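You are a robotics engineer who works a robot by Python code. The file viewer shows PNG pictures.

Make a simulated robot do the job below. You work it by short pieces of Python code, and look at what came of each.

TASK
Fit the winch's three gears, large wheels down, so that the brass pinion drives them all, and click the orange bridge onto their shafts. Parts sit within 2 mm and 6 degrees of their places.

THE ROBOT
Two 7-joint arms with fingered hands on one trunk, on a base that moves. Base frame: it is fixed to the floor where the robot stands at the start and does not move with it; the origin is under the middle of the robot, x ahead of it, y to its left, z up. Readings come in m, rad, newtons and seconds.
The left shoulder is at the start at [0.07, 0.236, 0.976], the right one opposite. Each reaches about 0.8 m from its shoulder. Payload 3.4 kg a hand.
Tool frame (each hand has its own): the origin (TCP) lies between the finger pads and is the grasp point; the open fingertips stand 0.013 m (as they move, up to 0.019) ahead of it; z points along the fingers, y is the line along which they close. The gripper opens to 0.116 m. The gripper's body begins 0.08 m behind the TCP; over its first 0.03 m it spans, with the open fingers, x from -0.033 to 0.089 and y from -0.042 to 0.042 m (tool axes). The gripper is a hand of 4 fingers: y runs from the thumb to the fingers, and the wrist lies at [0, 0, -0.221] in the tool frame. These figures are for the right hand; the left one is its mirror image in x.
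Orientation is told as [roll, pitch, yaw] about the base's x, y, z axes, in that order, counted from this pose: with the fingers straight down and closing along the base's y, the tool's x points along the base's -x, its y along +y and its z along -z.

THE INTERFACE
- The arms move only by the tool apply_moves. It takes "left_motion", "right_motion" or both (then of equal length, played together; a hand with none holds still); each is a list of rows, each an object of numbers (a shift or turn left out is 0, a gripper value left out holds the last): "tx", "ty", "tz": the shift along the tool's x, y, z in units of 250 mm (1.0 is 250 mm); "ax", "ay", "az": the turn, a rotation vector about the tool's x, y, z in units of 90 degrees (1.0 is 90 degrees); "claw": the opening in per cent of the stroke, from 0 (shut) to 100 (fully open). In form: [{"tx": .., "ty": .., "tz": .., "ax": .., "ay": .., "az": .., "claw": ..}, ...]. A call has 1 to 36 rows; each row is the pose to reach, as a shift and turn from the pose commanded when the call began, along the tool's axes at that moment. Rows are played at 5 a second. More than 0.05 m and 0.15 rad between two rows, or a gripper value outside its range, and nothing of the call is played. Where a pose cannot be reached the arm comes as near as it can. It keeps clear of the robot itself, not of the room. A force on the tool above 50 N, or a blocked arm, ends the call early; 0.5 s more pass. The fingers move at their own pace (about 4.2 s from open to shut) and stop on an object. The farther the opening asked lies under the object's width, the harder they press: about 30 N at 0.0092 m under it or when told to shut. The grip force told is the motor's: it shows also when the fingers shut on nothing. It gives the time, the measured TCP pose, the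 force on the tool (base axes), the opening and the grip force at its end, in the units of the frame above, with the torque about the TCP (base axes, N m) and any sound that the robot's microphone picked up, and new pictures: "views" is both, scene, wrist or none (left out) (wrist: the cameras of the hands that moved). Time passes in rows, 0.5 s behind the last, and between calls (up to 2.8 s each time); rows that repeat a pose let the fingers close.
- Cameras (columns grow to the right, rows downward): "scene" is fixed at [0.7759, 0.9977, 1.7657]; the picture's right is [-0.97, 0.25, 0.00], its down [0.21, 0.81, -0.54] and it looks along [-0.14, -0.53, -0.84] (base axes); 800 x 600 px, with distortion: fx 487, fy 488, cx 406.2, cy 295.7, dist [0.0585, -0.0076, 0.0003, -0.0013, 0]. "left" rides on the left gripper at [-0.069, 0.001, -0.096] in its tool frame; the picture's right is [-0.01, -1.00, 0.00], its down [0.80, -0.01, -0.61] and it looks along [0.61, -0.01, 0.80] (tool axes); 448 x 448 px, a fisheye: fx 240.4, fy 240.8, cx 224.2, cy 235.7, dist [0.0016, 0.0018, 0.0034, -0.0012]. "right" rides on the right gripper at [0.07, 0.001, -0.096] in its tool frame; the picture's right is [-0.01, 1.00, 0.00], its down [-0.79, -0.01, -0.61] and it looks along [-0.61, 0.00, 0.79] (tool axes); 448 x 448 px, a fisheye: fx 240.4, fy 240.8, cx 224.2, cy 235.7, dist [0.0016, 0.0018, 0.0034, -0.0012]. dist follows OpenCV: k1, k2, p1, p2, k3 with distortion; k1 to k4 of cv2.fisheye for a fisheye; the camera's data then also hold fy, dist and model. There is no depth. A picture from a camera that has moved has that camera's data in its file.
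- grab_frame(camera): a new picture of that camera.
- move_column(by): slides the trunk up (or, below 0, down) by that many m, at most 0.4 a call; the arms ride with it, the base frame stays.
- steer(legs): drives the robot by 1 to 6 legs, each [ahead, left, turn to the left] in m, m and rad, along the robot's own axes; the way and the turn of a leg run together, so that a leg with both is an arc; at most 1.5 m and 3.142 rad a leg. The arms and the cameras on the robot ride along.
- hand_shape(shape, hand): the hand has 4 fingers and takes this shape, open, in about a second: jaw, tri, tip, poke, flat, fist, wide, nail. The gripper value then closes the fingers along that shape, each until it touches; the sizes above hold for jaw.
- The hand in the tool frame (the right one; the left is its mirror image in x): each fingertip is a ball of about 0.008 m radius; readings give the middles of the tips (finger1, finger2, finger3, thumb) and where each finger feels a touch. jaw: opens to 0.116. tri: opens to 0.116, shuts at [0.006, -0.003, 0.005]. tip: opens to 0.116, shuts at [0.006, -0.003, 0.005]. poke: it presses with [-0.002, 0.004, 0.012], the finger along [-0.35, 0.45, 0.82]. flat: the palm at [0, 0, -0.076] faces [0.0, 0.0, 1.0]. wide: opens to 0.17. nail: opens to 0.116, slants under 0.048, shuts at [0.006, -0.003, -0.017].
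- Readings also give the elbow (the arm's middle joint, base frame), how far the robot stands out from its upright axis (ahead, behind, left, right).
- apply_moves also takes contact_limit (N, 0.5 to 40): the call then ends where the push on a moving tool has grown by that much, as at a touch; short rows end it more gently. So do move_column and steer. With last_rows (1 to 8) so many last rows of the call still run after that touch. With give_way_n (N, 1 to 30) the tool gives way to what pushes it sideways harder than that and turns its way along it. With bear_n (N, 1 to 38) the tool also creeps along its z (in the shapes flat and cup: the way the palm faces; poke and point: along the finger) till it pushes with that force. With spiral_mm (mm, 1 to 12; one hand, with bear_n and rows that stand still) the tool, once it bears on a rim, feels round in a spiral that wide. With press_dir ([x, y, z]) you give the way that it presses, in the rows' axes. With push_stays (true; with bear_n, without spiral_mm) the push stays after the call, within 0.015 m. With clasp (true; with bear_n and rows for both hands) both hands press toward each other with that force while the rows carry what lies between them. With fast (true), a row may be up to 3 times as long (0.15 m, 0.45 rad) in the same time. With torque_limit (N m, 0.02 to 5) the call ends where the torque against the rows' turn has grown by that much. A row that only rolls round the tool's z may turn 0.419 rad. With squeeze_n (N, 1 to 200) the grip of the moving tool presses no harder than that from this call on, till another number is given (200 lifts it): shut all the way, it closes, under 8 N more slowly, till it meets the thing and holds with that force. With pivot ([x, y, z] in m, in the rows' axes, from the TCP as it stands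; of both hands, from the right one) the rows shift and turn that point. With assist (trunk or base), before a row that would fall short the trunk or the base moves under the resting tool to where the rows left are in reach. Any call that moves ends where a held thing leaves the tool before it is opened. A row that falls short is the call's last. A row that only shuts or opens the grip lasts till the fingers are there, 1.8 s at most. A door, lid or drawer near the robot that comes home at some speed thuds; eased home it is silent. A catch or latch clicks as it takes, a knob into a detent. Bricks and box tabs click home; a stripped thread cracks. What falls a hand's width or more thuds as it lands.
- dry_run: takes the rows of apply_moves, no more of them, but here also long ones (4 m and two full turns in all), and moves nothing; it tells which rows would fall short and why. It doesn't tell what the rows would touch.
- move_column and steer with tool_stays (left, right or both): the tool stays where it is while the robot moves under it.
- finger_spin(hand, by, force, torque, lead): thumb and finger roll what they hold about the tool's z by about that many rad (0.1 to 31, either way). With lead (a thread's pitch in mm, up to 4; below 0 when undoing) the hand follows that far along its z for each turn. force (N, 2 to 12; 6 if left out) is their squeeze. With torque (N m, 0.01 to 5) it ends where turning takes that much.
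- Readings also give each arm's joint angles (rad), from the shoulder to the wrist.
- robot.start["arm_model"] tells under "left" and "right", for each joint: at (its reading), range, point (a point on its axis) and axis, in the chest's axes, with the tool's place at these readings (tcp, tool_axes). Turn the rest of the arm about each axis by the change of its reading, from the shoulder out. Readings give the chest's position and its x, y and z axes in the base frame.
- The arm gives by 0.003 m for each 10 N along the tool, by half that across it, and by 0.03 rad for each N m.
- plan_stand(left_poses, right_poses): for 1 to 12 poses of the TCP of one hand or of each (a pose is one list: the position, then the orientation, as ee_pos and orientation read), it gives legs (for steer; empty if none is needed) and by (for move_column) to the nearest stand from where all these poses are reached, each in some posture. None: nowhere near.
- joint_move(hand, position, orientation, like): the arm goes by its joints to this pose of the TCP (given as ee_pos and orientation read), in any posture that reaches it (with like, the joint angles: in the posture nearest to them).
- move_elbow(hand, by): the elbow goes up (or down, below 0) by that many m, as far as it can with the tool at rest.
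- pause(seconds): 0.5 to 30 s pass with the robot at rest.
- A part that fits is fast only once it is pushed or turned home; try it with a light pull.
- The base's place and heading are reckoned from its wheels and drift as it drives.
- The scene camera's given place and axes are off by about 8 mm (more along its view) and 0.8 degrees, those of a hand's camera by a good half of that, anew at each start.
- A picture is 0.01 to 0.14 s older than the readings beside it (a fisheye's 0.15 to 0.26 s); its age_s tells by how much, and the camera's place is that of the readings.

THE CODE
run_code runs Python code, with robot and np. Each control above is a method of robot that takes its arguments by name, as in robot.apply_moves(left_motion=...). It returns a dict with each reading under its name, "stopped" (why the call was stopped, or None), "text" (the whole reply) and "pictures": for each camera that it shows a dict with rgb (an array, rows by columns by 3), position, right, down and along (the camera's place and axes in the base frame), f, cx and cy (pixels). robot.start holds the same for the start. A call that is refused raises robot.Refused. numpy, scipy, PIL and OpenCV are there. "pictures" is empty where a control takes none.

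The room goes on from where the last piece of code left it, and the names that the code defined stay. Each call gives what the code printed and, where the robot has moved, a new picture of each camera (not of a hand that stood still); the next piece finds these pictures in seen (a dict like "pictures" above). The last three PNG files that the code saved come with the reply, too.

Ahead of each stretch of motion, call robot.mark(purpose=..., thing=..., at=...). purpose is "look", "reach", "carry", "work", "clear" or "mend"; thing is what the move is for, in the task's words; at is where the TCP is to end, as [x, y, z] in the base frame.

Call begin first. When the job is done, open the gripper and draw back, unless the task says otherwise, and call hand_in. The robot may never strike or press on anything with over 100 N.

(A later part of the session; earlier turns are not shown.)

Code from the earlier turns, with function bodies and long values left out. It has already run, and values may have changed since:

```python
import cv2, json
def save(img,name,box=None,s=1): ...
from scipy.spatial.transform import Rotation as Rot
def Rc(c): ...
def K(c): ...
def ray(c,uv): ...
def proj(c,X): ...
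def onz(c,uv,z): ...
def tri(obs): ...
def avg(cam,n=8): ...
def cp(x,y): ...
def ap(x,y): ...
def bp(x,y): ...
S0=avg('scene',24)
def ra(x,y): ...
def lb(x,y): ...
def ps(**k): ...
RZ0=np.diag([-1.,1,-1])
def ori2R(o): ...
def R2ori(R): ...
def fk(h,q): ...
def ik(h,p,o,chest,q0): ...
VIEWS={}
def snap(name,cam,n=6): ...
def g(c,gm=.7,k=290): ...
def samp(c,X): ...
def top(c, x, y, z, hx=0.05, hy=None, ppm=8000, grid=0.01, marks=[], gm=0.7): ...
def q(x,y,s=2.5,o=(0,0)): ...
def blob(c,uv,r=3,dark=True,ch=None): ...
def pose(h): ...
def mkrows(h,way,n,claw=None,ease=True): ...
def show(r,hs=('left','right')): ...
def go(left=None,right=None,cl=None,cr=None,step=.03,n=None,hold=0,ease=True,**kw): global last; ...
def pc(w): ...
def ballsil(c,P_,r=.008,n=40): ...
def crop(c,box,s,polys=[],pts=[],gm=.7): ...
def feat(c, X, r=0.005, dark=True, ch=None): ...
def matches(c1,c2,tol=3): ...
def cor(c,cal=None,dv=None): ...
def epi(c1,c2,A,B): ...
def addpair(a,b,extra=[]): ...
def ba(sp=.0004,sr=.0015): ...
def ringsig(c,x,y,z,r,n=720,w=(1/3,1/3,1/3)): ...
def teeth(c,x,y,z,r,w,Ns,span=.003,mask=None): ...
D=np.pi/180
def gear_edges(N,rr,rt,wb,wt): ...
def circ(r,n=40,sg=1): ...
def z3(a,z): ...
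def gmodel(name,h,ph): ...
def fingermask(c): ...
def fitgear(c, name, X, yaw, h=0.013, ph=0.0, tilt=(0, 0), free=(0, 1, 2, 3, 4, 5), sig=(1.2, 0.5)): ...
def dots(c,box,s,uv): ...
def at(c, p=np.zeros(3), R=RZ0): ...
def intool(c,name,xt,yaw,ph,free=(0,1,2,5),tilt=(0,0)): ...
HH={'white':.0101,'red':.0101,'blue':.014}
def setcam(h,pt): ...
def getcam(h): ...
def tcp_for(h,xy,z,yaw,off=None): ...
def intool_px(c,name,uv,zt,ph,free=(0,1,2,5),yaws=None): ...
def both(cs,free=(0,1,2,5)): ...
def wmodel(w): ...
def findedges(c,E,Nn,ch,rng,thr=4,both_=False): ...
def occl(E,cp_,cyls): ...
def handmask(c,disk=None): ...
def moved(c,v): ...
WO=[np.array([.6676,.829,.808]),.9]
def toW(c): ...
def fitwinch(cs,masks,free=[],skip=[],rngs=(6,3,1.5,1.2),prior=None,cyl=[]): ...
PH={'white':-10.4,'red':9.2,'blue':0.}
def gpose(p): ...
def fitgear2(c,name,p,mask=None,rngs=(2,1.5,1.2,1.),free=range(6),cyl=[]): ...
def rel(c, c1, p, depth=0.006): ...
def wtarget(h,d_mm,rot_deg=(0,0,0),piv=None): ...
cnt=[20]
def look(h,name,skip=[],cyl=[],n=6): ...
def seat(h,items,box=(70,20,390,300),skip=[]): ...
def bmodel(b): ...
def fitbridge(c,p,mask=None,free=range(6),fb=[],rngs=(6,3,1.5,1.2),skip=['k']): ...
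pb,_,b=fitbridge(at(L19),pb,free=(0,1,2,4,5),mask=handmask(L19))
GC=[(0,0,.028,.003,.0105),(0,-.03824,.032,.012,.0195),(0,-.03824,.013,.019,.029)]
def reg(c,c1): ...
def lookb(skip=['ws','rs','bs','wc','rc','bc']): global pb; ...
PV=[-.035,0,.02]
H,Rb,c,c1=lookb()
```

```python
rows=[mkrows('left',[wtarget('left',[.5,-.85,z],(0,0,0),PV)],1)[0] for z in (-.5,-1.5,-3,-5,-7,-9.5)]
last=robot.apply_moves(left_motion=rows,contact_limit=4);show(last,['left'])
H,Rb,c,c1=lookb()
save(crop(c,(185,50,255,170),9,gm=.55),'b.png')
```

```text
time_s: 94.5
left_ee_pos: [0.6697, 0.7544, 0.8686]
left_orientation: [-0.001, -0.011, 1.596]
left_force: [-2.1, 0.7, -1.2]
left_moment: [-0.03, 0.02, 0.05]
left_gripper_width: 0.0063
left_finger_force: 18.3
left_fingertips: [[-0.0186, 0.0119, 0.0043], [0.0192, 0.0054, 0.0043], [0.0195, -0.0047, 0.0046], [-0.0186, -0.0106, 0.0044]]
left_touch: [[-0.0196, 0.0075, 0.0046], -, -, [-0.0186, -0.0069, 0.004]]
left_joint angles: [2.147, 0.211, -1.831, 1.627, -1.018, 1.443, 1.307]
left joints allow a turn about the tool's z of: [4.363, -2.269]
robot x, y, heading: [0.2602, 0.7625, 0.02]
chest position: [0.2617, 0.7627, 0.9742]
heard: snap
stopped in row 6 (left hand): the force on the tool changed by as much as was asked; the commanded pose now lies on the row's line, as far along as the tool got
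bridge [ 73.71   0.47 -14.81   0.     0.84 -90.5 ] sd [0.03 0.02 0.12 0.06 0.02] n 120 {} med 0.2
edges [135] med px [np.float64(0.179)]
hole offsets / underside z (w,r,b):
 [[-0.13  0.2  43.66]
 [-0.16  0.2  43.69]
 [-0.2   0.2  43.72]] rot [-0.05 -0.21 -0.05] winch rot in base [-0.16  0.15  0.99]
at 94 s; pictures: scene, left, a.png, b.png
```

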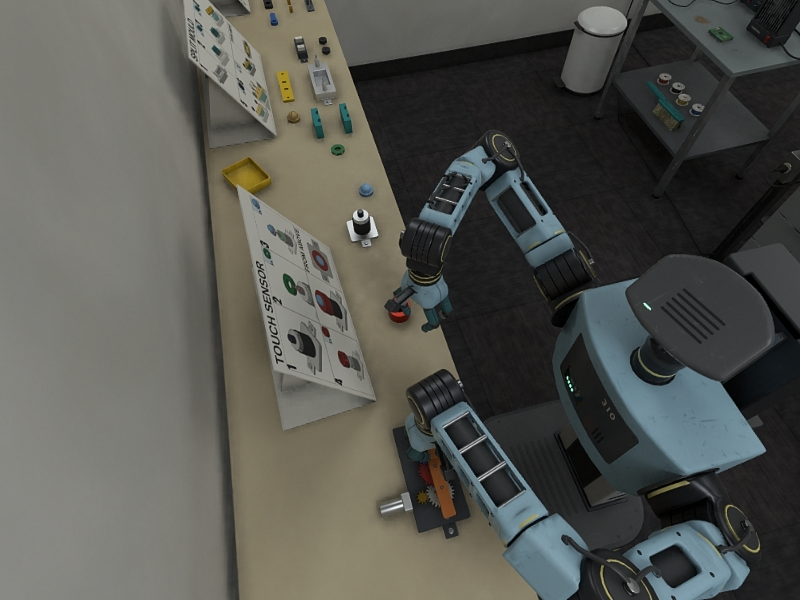

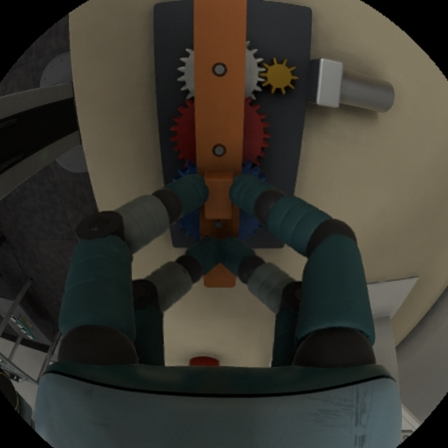

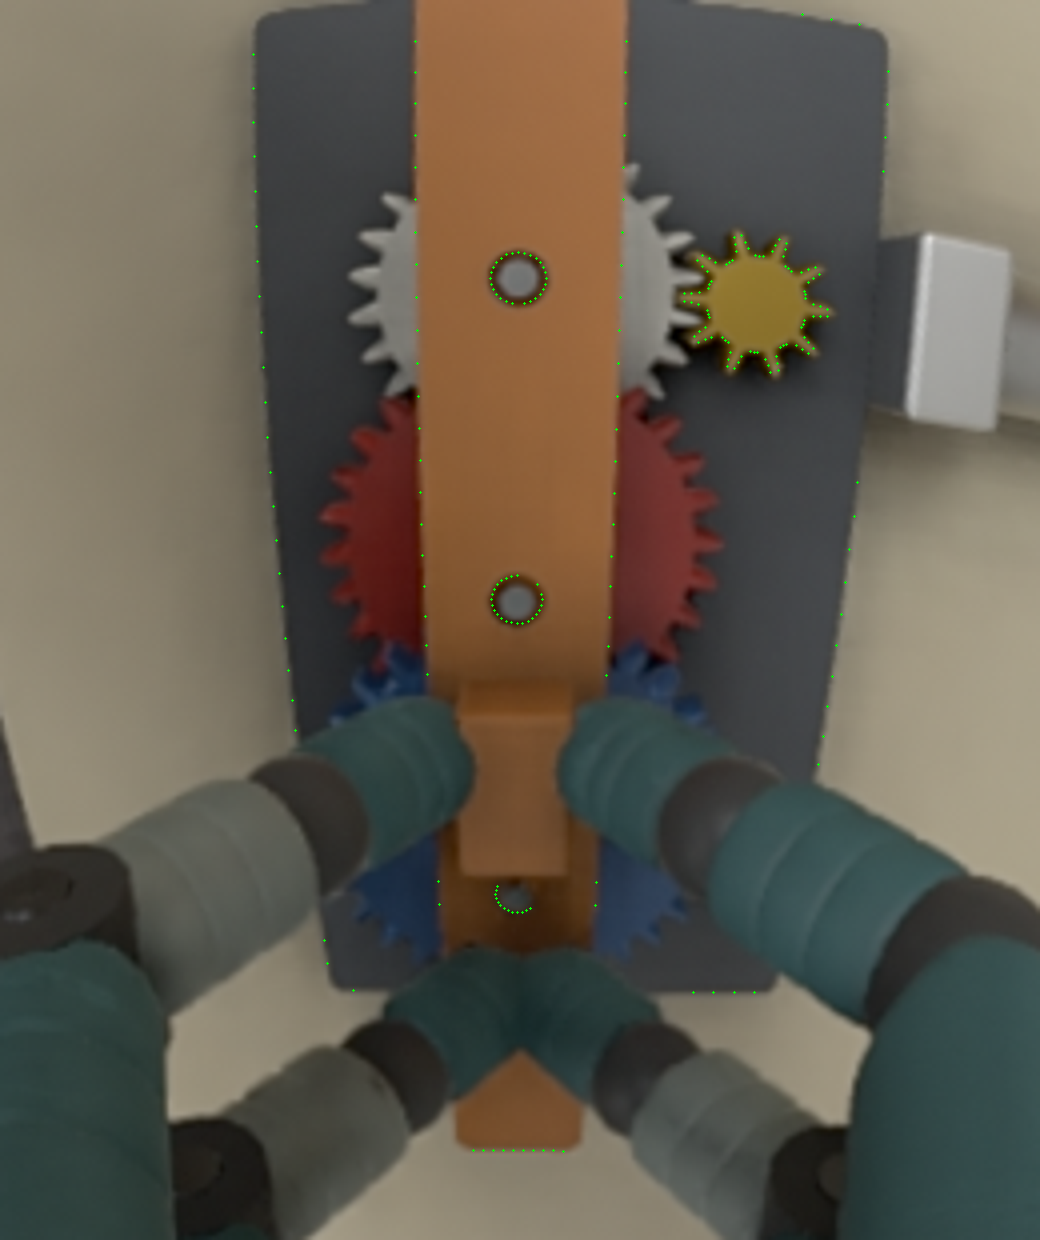

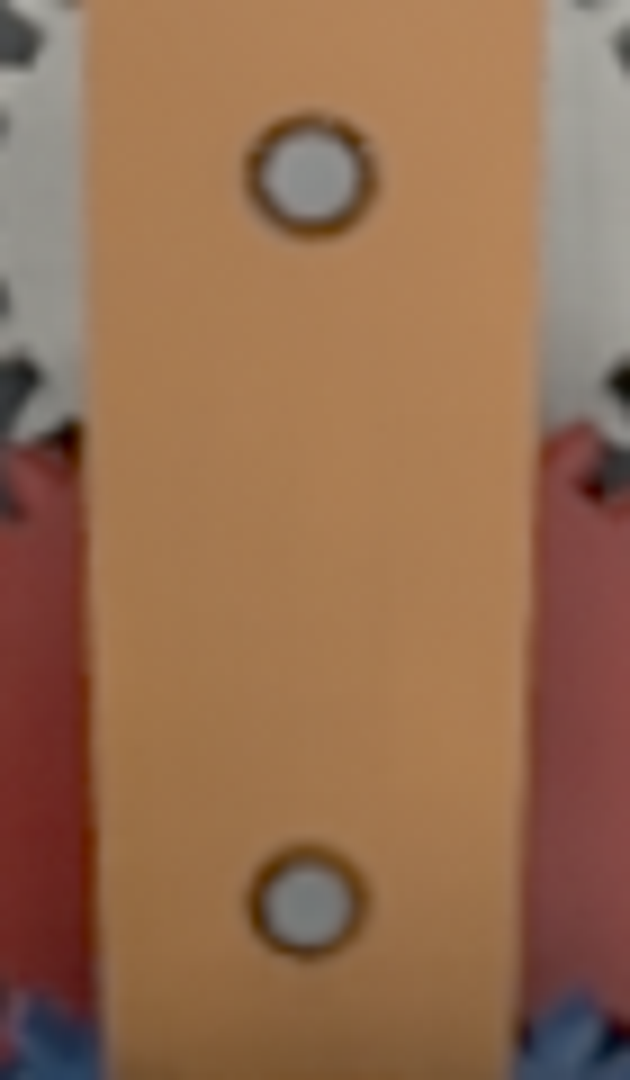

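```python
robot.mark(purpose='work',thing='orange bridge: press home, then a light pull',at=[0.6695,0.7545,0.868])
last=robot.apply_moves(left_motion=[{'tz':z/.25} for z in (.0015,.003,.0045,.0045,.0045)],contact_limit=20);show(last,['left'])
H,Rb,c,c1=lookb()
```

```text
time_s: 95.6
left_ee_pos: [0.6697, 0.7543, 0.8681]
left_orientation: [-0.004, -0.006, 1.595]
left_force: [-3.5, 1.6, 10.2]
left_mean force: [-3.08, 1.53, 10.41]
left_moment: [-0.03, 0.07, 0.03]
left_gripper_width: 0.0063
left_finger_force: 18.0
left_fingertips: [[-0.0186, 0.0119, 0.0043], [0.0192, 0.0054, 0.0043], [0.0195, -0.0047, 0.0046], [-0.0186, -0.0106, 0.0044]]
left_touch: [[-0.0189, 0.0087, 0.0044], -, -, [-0.0187, -0.0053, 0.0035]]
left_joint angles: [2.142, 0.211, -1.831, 1.625, -1.021, 1.44, 1.306]
left joints allow a turn about the tool's z of: [4.363, -2.269]
robot x, y, heading: [0.2602, 0.7625, 0.02]
chest position: [0.2598, 0.7635, 0.9746]
bridge [ 73.74   0.41 -14.05   0.     0.46 -90.61] sd [0.03 0.01 0.12 0.06 0.02] n 121 {} med 0.19
edges [133] med px [np.float64(0.19)]
hole offsets / underside z (w,r,b):
 [[-0.15 -0.02 43.96]
 [-0.19 -0.02 43.76]
 [-0.25 -0.02 43.54]] rot [ 0.29 -0.39 -0.07] winch rot in base [-0.41  0.16  0.85]
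at 96 s; pictures: scene, a.png
```

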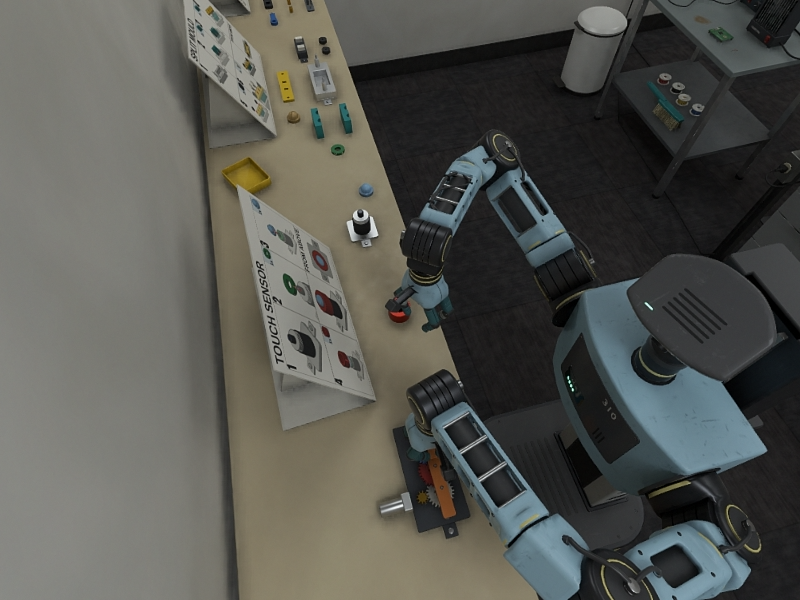

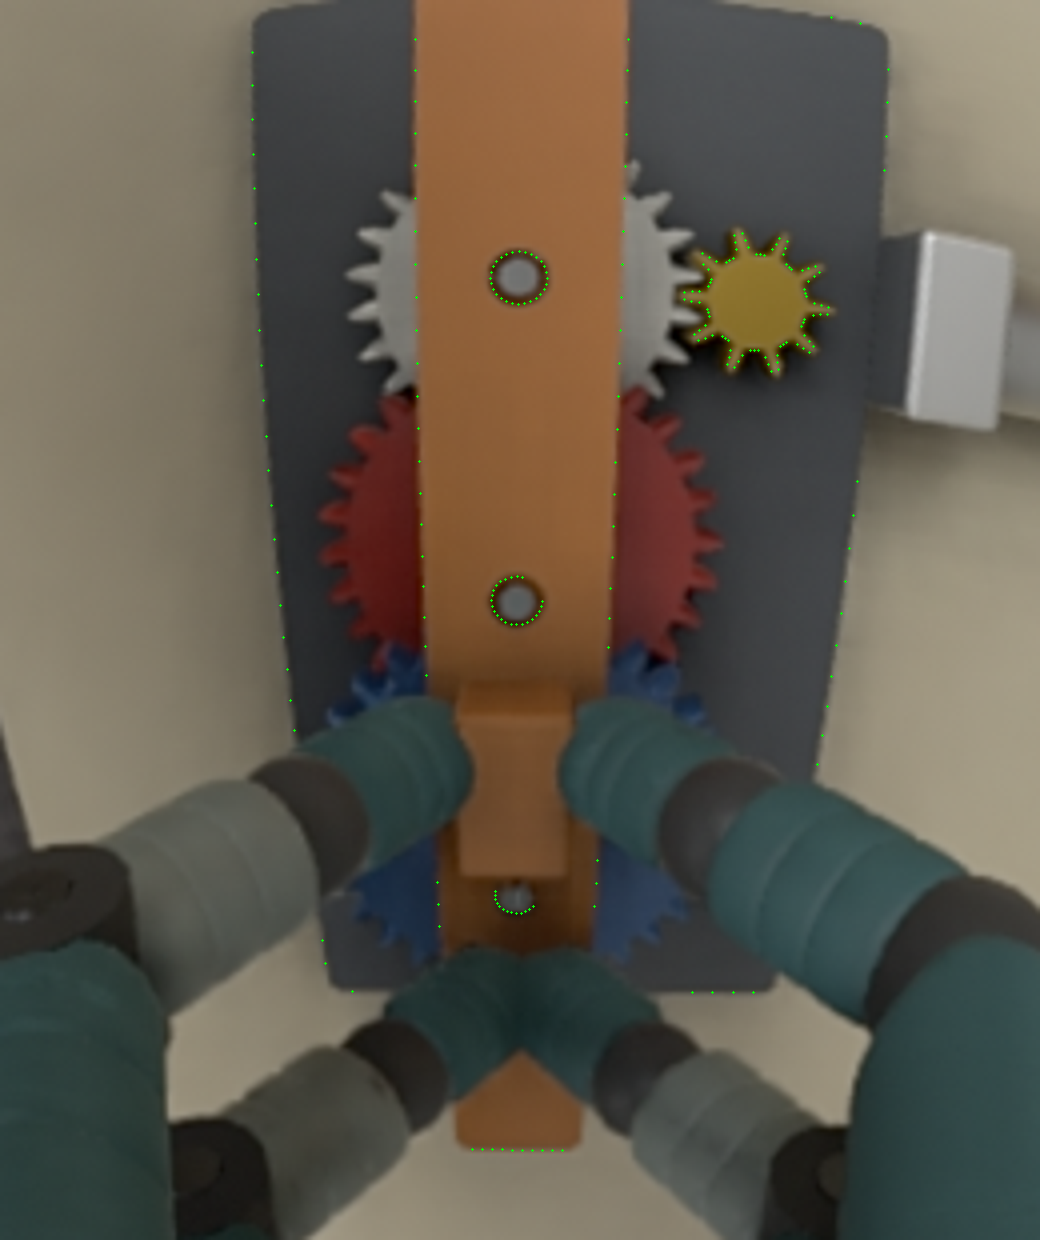

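```python
last=robot.apply_moves(left_motion=[{'tz':-z/.25} for z in (.0025,.0045,.0056,.0056,.0056)]);show(last,['left'])
H,Rb,c,c1=lookb()
```

```text
time_s: 96.7
left_ee_pos: [0.6699, 0.7542, 0.8686]
left_orientation: [0.002, -0.01, 1.599]
left_force: [-4.1, 1.2, -0.3]
left_mean force: [-3.25, 2.05, -1.6]
left_moment: [-0.03, 0.02, 0.09]
left_gripper_width: 0.0064
left_finger_force: 17.6
left_fingertips: [[-0.0186, 0.0119, 0.0043], [0.0192, 0.0054, 0.0043], [0.0195, -0.0047, 0.0046], [-0.0186, -0.0106, 0.0044]]
left_touch: [[-0.0192, 0.0083, 0.0038], -, -, [-0.0188, -0.0062, 0.0044]]
left_joint angles: [2.143, 0.208, -1.829, 1.621, -1.018, 1.447, 1.307]
left joints allow a turn about the tool's z of: [4.363, -2.269]
robot x, y, heading: [0.2603, 0.7625, 0.02]
chest position: [0.2617, 0.7651, 0.9749]
bridge [ 73.79   0.43 -14.58   0.     0.59 -90.57] sd [0.03 0.01 0.11 0.06 0.02] n 123 {} med 0.17
edges [135] med px [np.float64(0.184)]
hole offsets / underside z (w,r,b):
 [[-0.08  0.07 44.1 ]
 [-0.04  0.08 43.95]
 [ 0.01  0.08 43.77]] rot [ 0.23 -0.03  0.06] winch rot in base [-0.25  0.15  0.98]
at 97 s; pictures: scene, a.png
```

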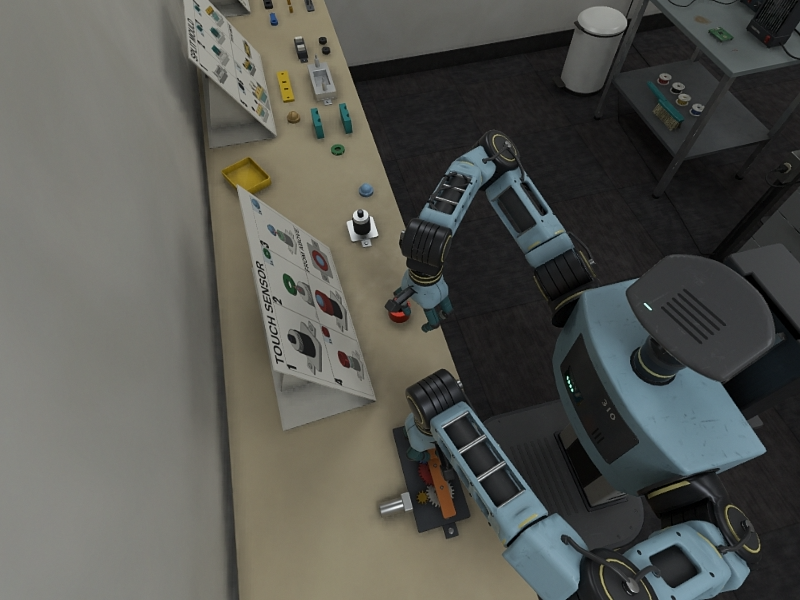

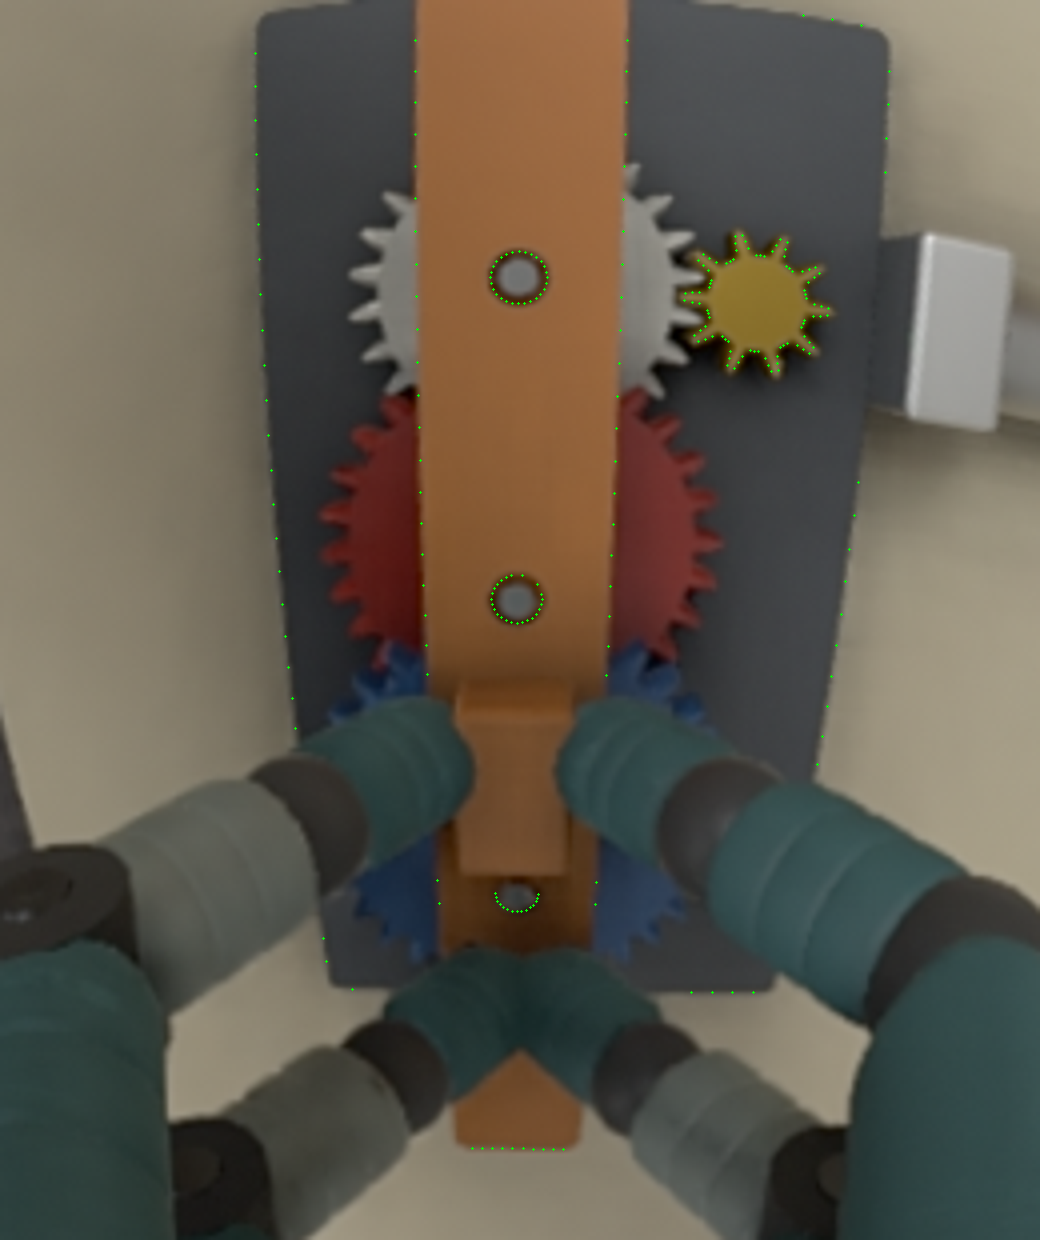

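```python
go(left=[wtarget('left',[-.5,.3,1.0],(0,0,0),PV)],n=1,hold=3)
H,Rb,c,c1=lookb()
```

```text
time_s: 97.6
left_ee_pos: [0.6697, 0.7542, 0.8688]
left_orientation: [0.001, -0.008, 1.597]
left_force: [-1.5, 2.3, -3.1]
left_mean force: [-1.91, 2.14, -3.45]
left_moment: [-0.06, -0.01, 0.02]
left_gripper_width: 0.0063
left_finger_force: 18.3
left_fingertips: [[-0.0186, 0.0119, 0.0043], [0.0192, 0.0054, 0.0043], [0.0195, -0.0047, 0.0046], [-0.0185, -0.0117, 0.0037]]
left_touch: [[-0.0186, 0.0075, 0.0038], -, -, [-0.0192, -0.0068, 0.0032]]
left_joint angles: [2.145, 0.211, -1.827, 1.625, -1.018, 1.445, 1.309]
left joints allow a turn about the tool's z of: [4.363, -2.269]
robot x, y, heading: [0.2603, 0.7625, 0.02]
chest position: [0.262, 0.7643, 0.9756]
stopped: None
bridge [ 73.79   0.31 -14.63   0.     0.52 -90.53] sd [0.03 0.02 0.12 0.06 0.03] n 111 {} med 0.17
edges [134] med px [np.float64(0.161)]
hole offsets / underside z (w,r,b):
 [[ 0.01  0.09 44.22]
 [ 0.05  0.09 44.02]
 [ 0.09  0.09 43.81]] rot [0.29 0.1  0.05] winch rot in base [-0.36 -0.04  0.92]
at 98 s; pictures: scene, a.png
```

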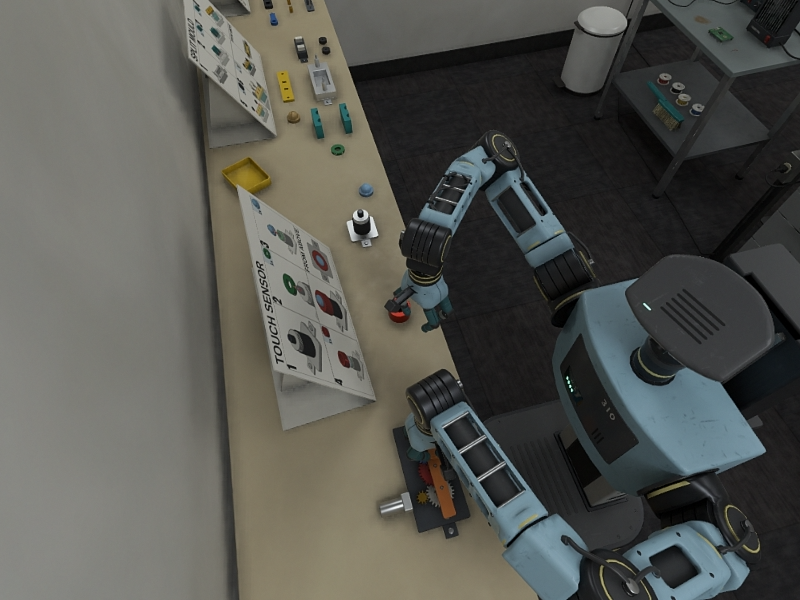

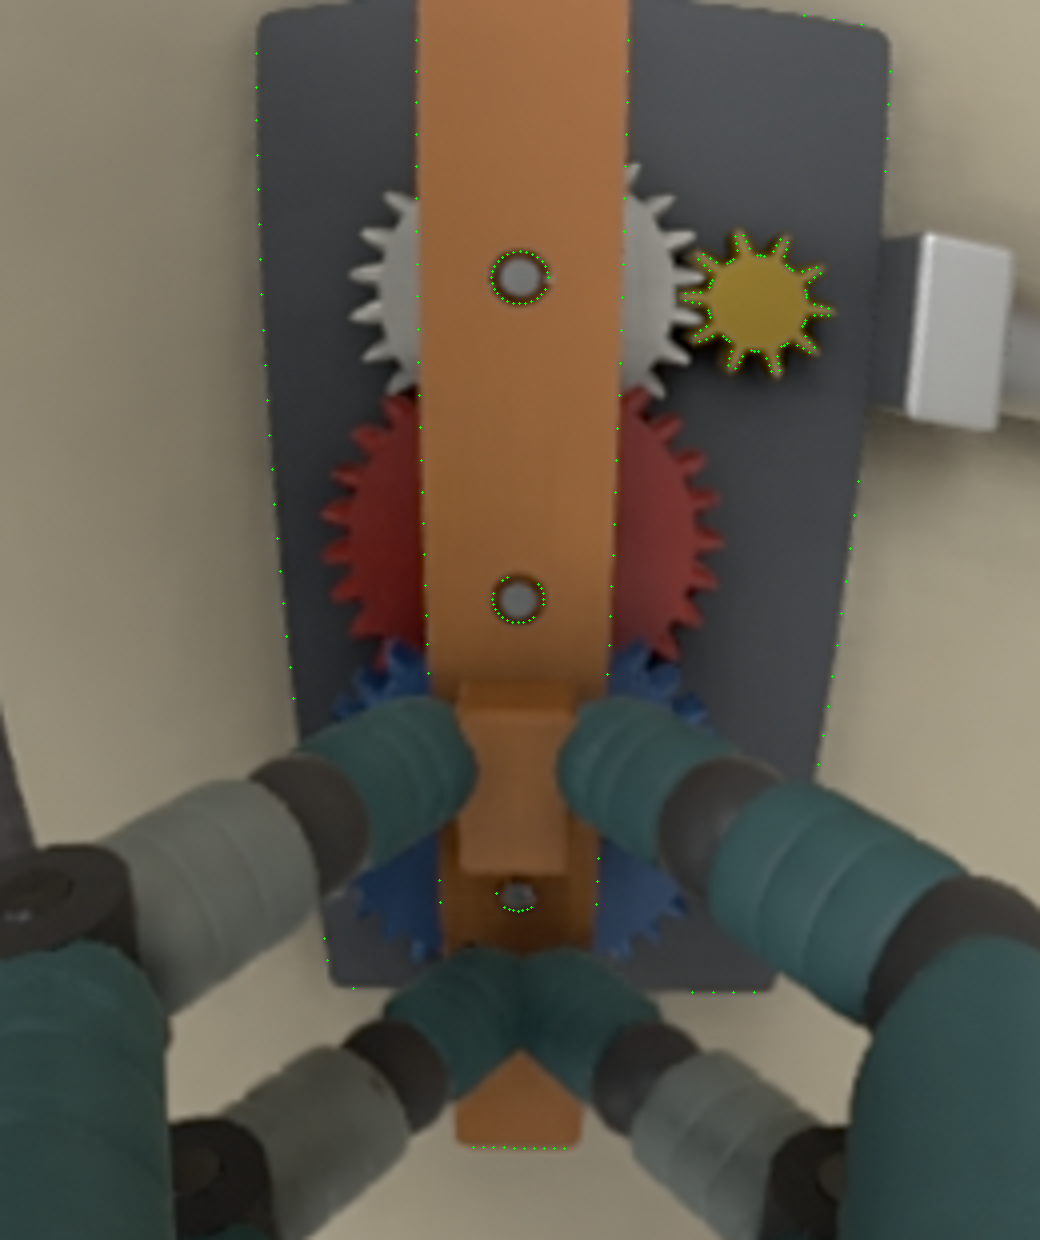

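```python
robot.mark(purpose='clear',thing='orange bridge',at=[0.63,0.81,0.965])
rows=[{'claw':pc(.036)}]+mkrows('left',[wtarget('left',[0,0,35]),([.63,.81,.965],None)],7,claw=pc(.08))
last=robot.apply_moves(left_motion=rows+rows[-1:]);show(last,['left'])
c=snap('Lend','left',8);Se=snap('Send','scene',10)
save(crop(c,(160,95,350,285),6),'a.png')
save(np.hstack([crop(S0,(200,40,480,550),2),crop(Se,(200,40,480,550),2)]),'b.png')
m=handmask(c);cw0=toW(cor(c));yy=np.linspace(-.138,.052,30);poly=np.r_[np.c_[yy*0-.015,yy],np.c_[yy*0+.015,yy[::-1]]];m2=m.copy();cv2.fillPoly(m2,[proj(cw0,z3(poly,.047)).astype(np.int32)],1)
cw,_,uw=fitwinch([cw0],[m2],skip=['ws','rs','bs','wc','rc','bc','p1','p2'],rngs=(7,4,2,1.2),cyl=GC+[(0,-.0805,.036,.021,.028)])
fitbridge(cw[0],[0,0,48.7,0,0,0],mask=m,free=(0,1,2,5),rngs=(3,2,1.2),skip=['k','e','end'])
for n,p,cy in [('white',[0,0,10,0,0,-67.5],GC[1:]),('red',[0,-38.24,19,0,0,169.7],[(0,-.0805,.036,.021,.028)]),('blue',[0,-80.5,28,0,0,.5],[])]: fitgear2(cw[0],n,p,m2,cyl=cy)
```

```text
time_s: 100.9
left_ee_pos: [0.6287, 0.8105, 0.9691]
left_orientation: [-0.002, -0.008, 1.596]
left_force: [-0.3, -0.1, 0.3]
left_moment: [0.03, 0.02, -0.03]
left_gripper_width: 0.0795
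left_finger_force: 0.0
left_fingertips: [[-0.0189, 0.048, 0.0052], [0.0193, 0.0485, 0.0042], [0.0191, -0.0483, 0.0055], [-0.0192, -0.0477, 0.0048]]
left_joint angles: [2.311, 0.417, -1.696, 1.73, -0.883, 1.655, 1.302]
left joints allow a turn about the tool's z of: [4.363, -2.269]
robot x, y, heading: [0.2603, 0.7625, 0.02]
chest position: [0.2617, 0.7642, 0.9757]
edges [146] med px [np.float64(0.179)]
bridge [-1.2   0.15 47.66  0.    0.    0.27] sd [0.09 0.12 0.3  0.08] n 77 {} med 0.23
white [ -0.17  -0.65  -1.5    5.77  15.51 -68.1 ] n 46 bias [0.49 0.   0.  ] med 0.48
red [ -0.3  -38.04  18.13   1.05  -0.11 169.26] n 86 bias [0.45 0.   0.  ] med 0.44
blue [ -1.85 -75.3   35.03  -0.72   1.05  -0.51] n 96 bias [0.61 0.   0.  ] med 0.55
at 101 s; pictures: scene, left, a.png, b.png
```

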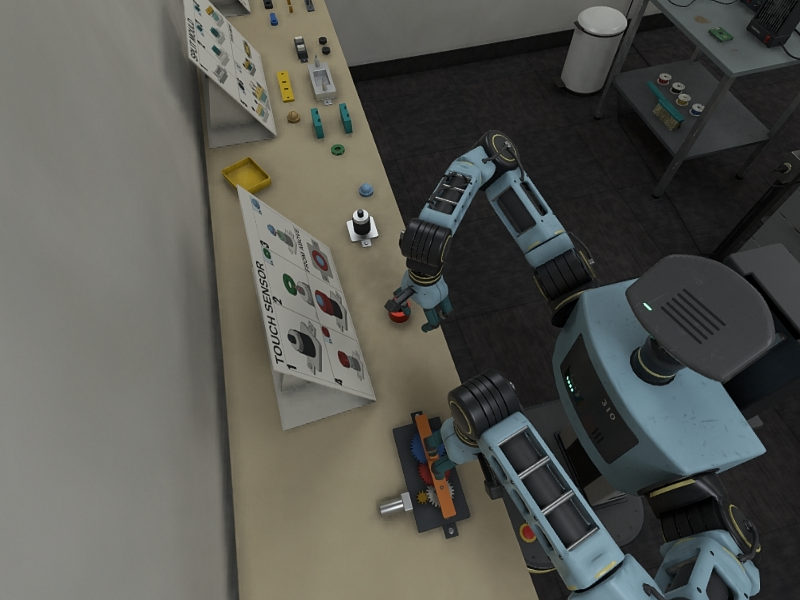

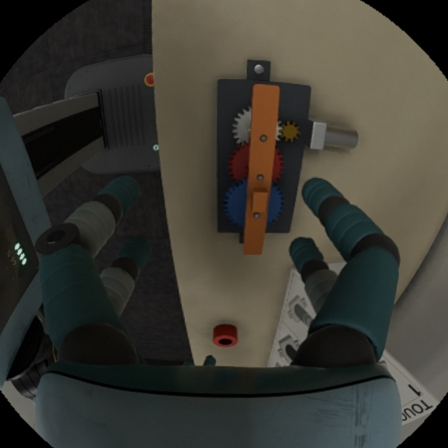

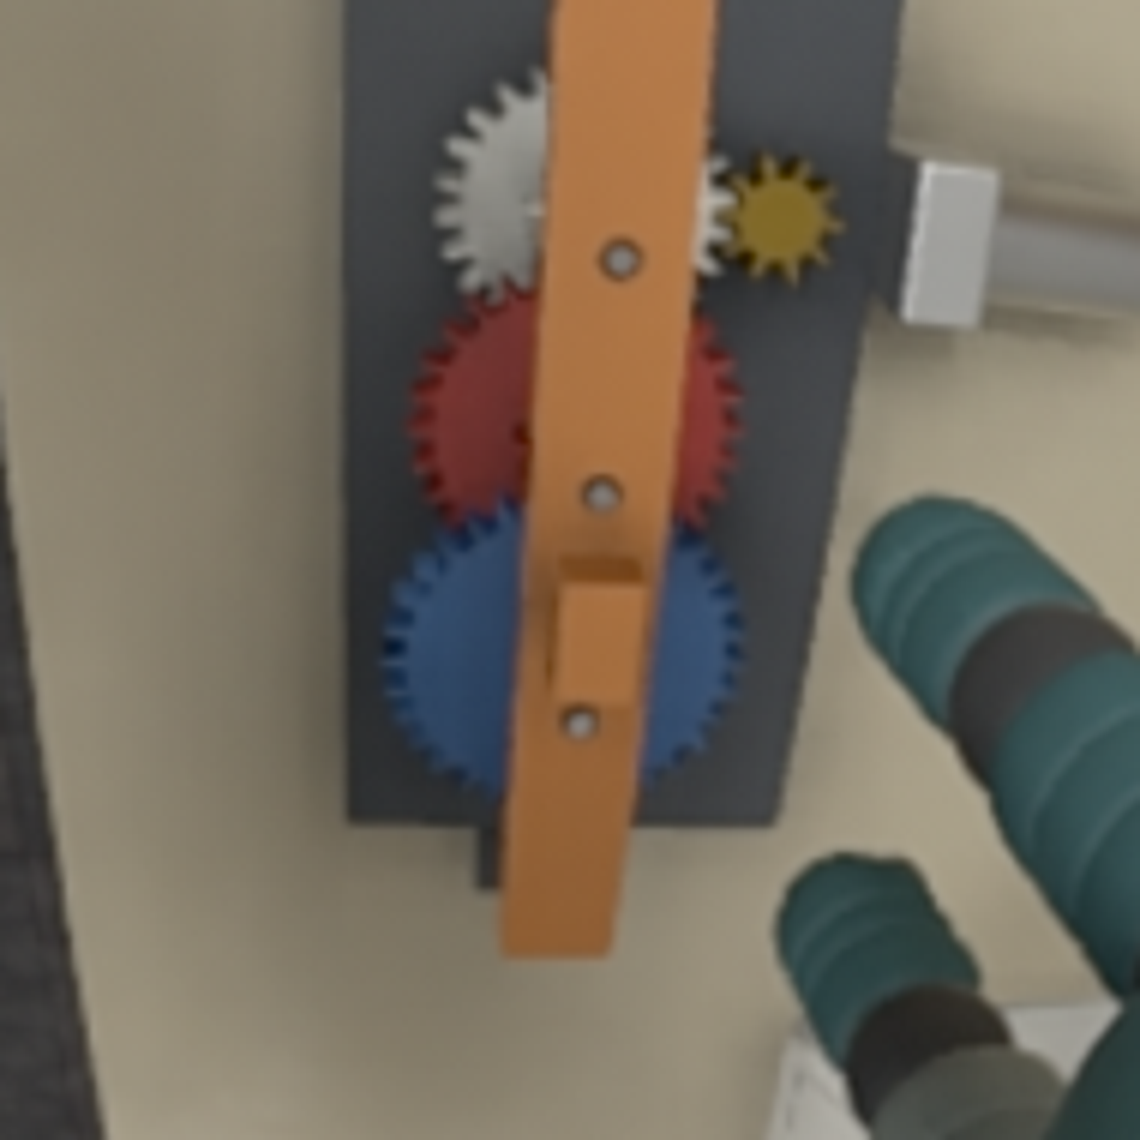

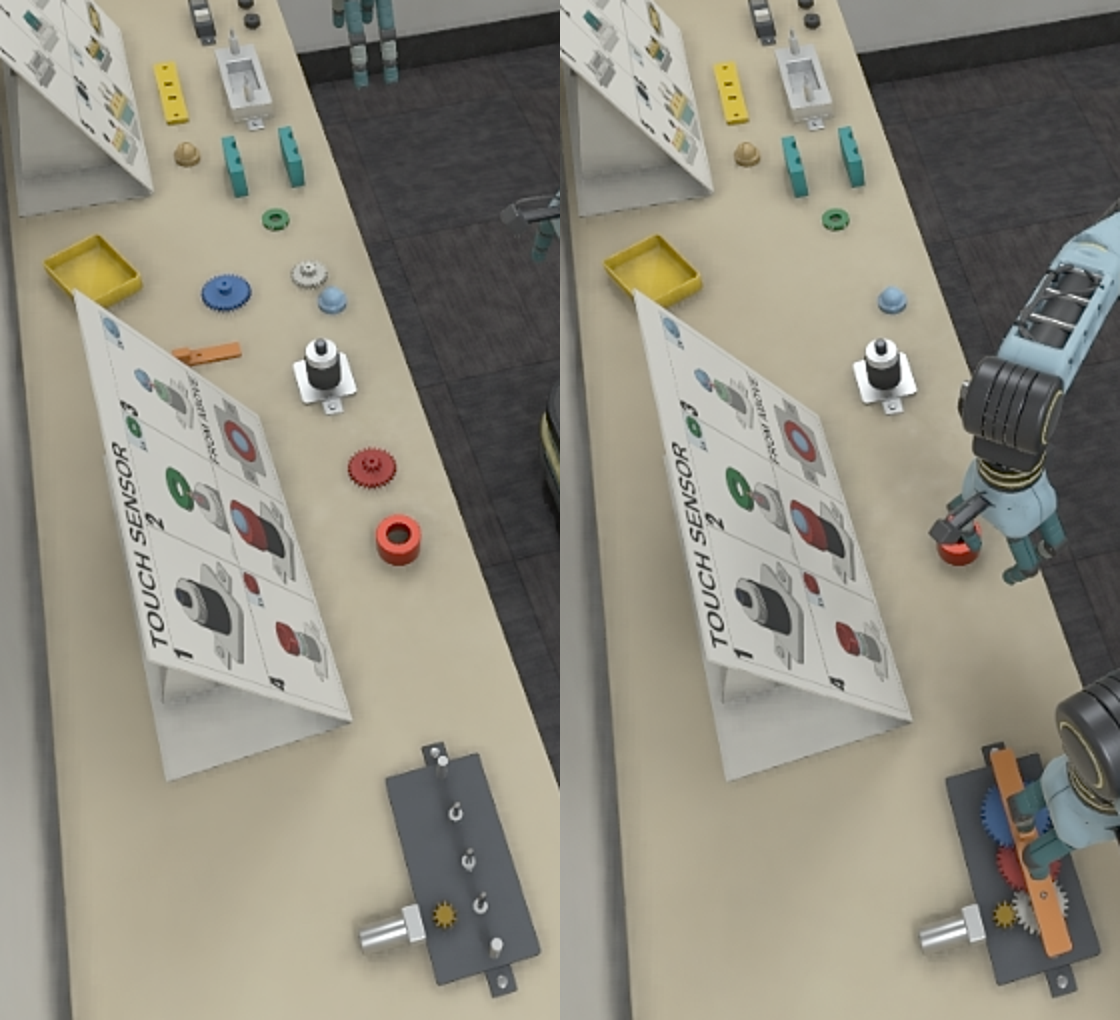

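```python
def ov(cam):
    U=[]
    for n,p in [('white',[0,0,9.7,0,0,-67.6]),('red',[0,-38.24,18.6,0,0,169.7]),('blue',[0,-80.5,27.6,0,0,.6])]:
        E,_,k=gmodel(n,HH[n],PH[n]*D);t,R=gpose(np.array(p,float));U.append(proj(cam,E[k==0]@R.T+t))
    return np.concatenate(U)
cn=VIEWS['L%d'%cnt[0]]
save(dots(cn,(155,30,305,250),5,ov(c1)),'a.png');save(dots(c,(210,95,310,240),7.5,ov(cw[0])),'b.png')
```

```text
at 101 s; pictures: a.png, b.png
```

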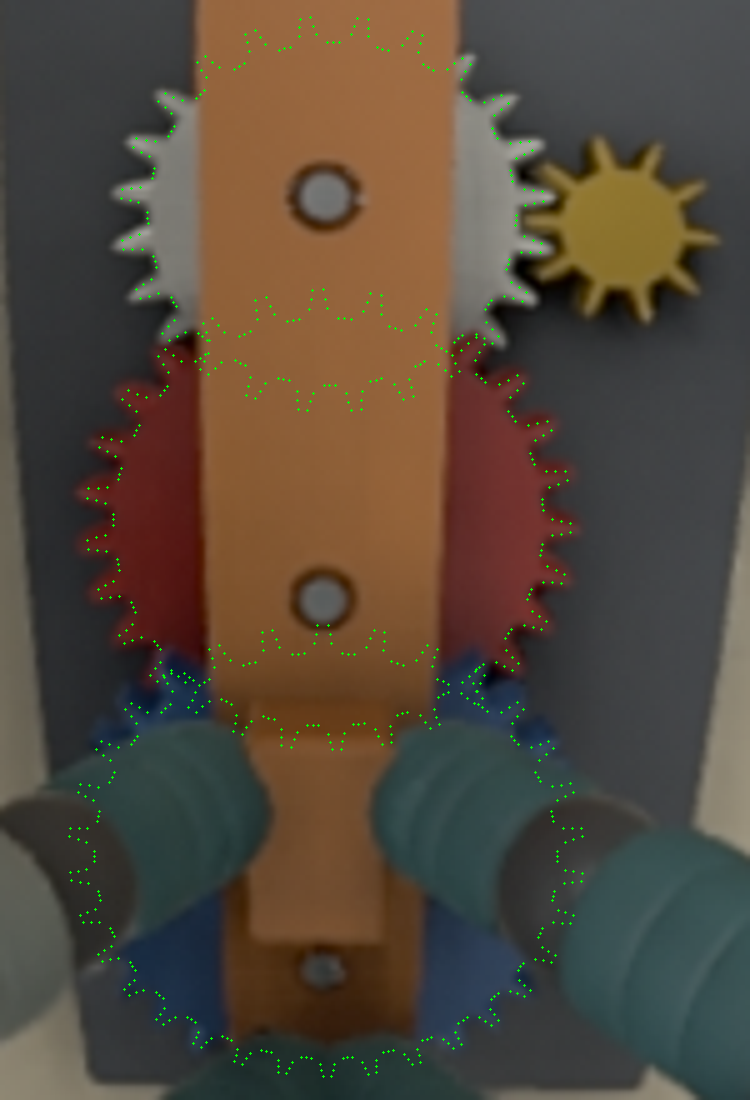

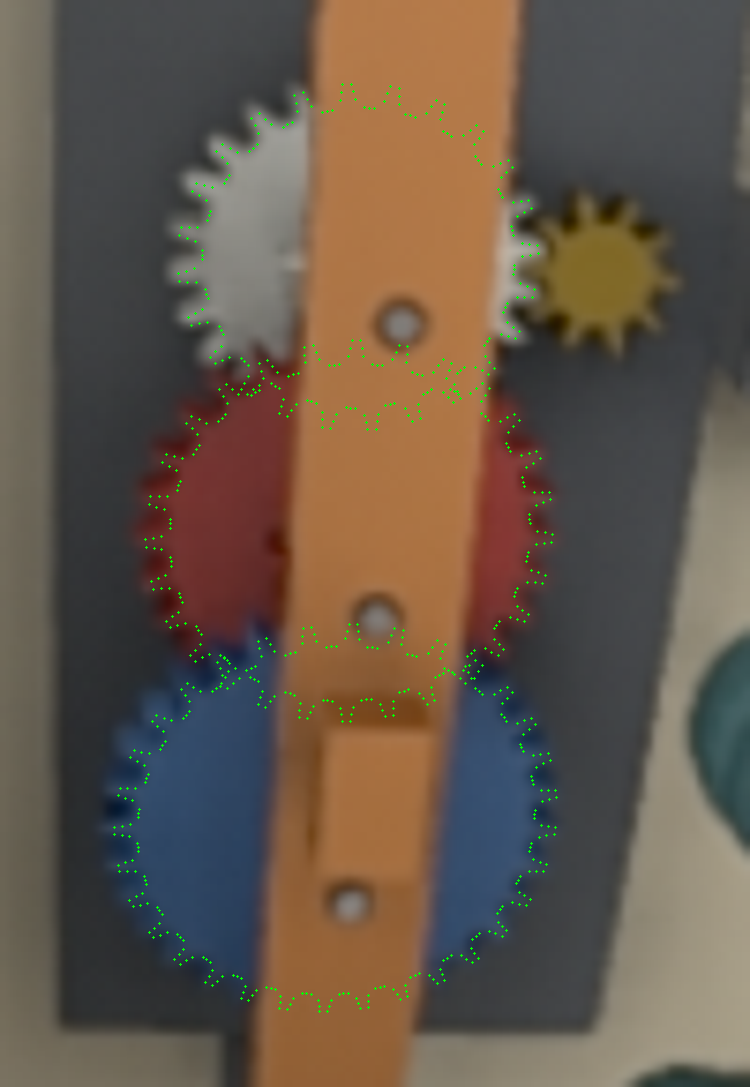

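Request:
hand_in()

```text
Handed in.
```

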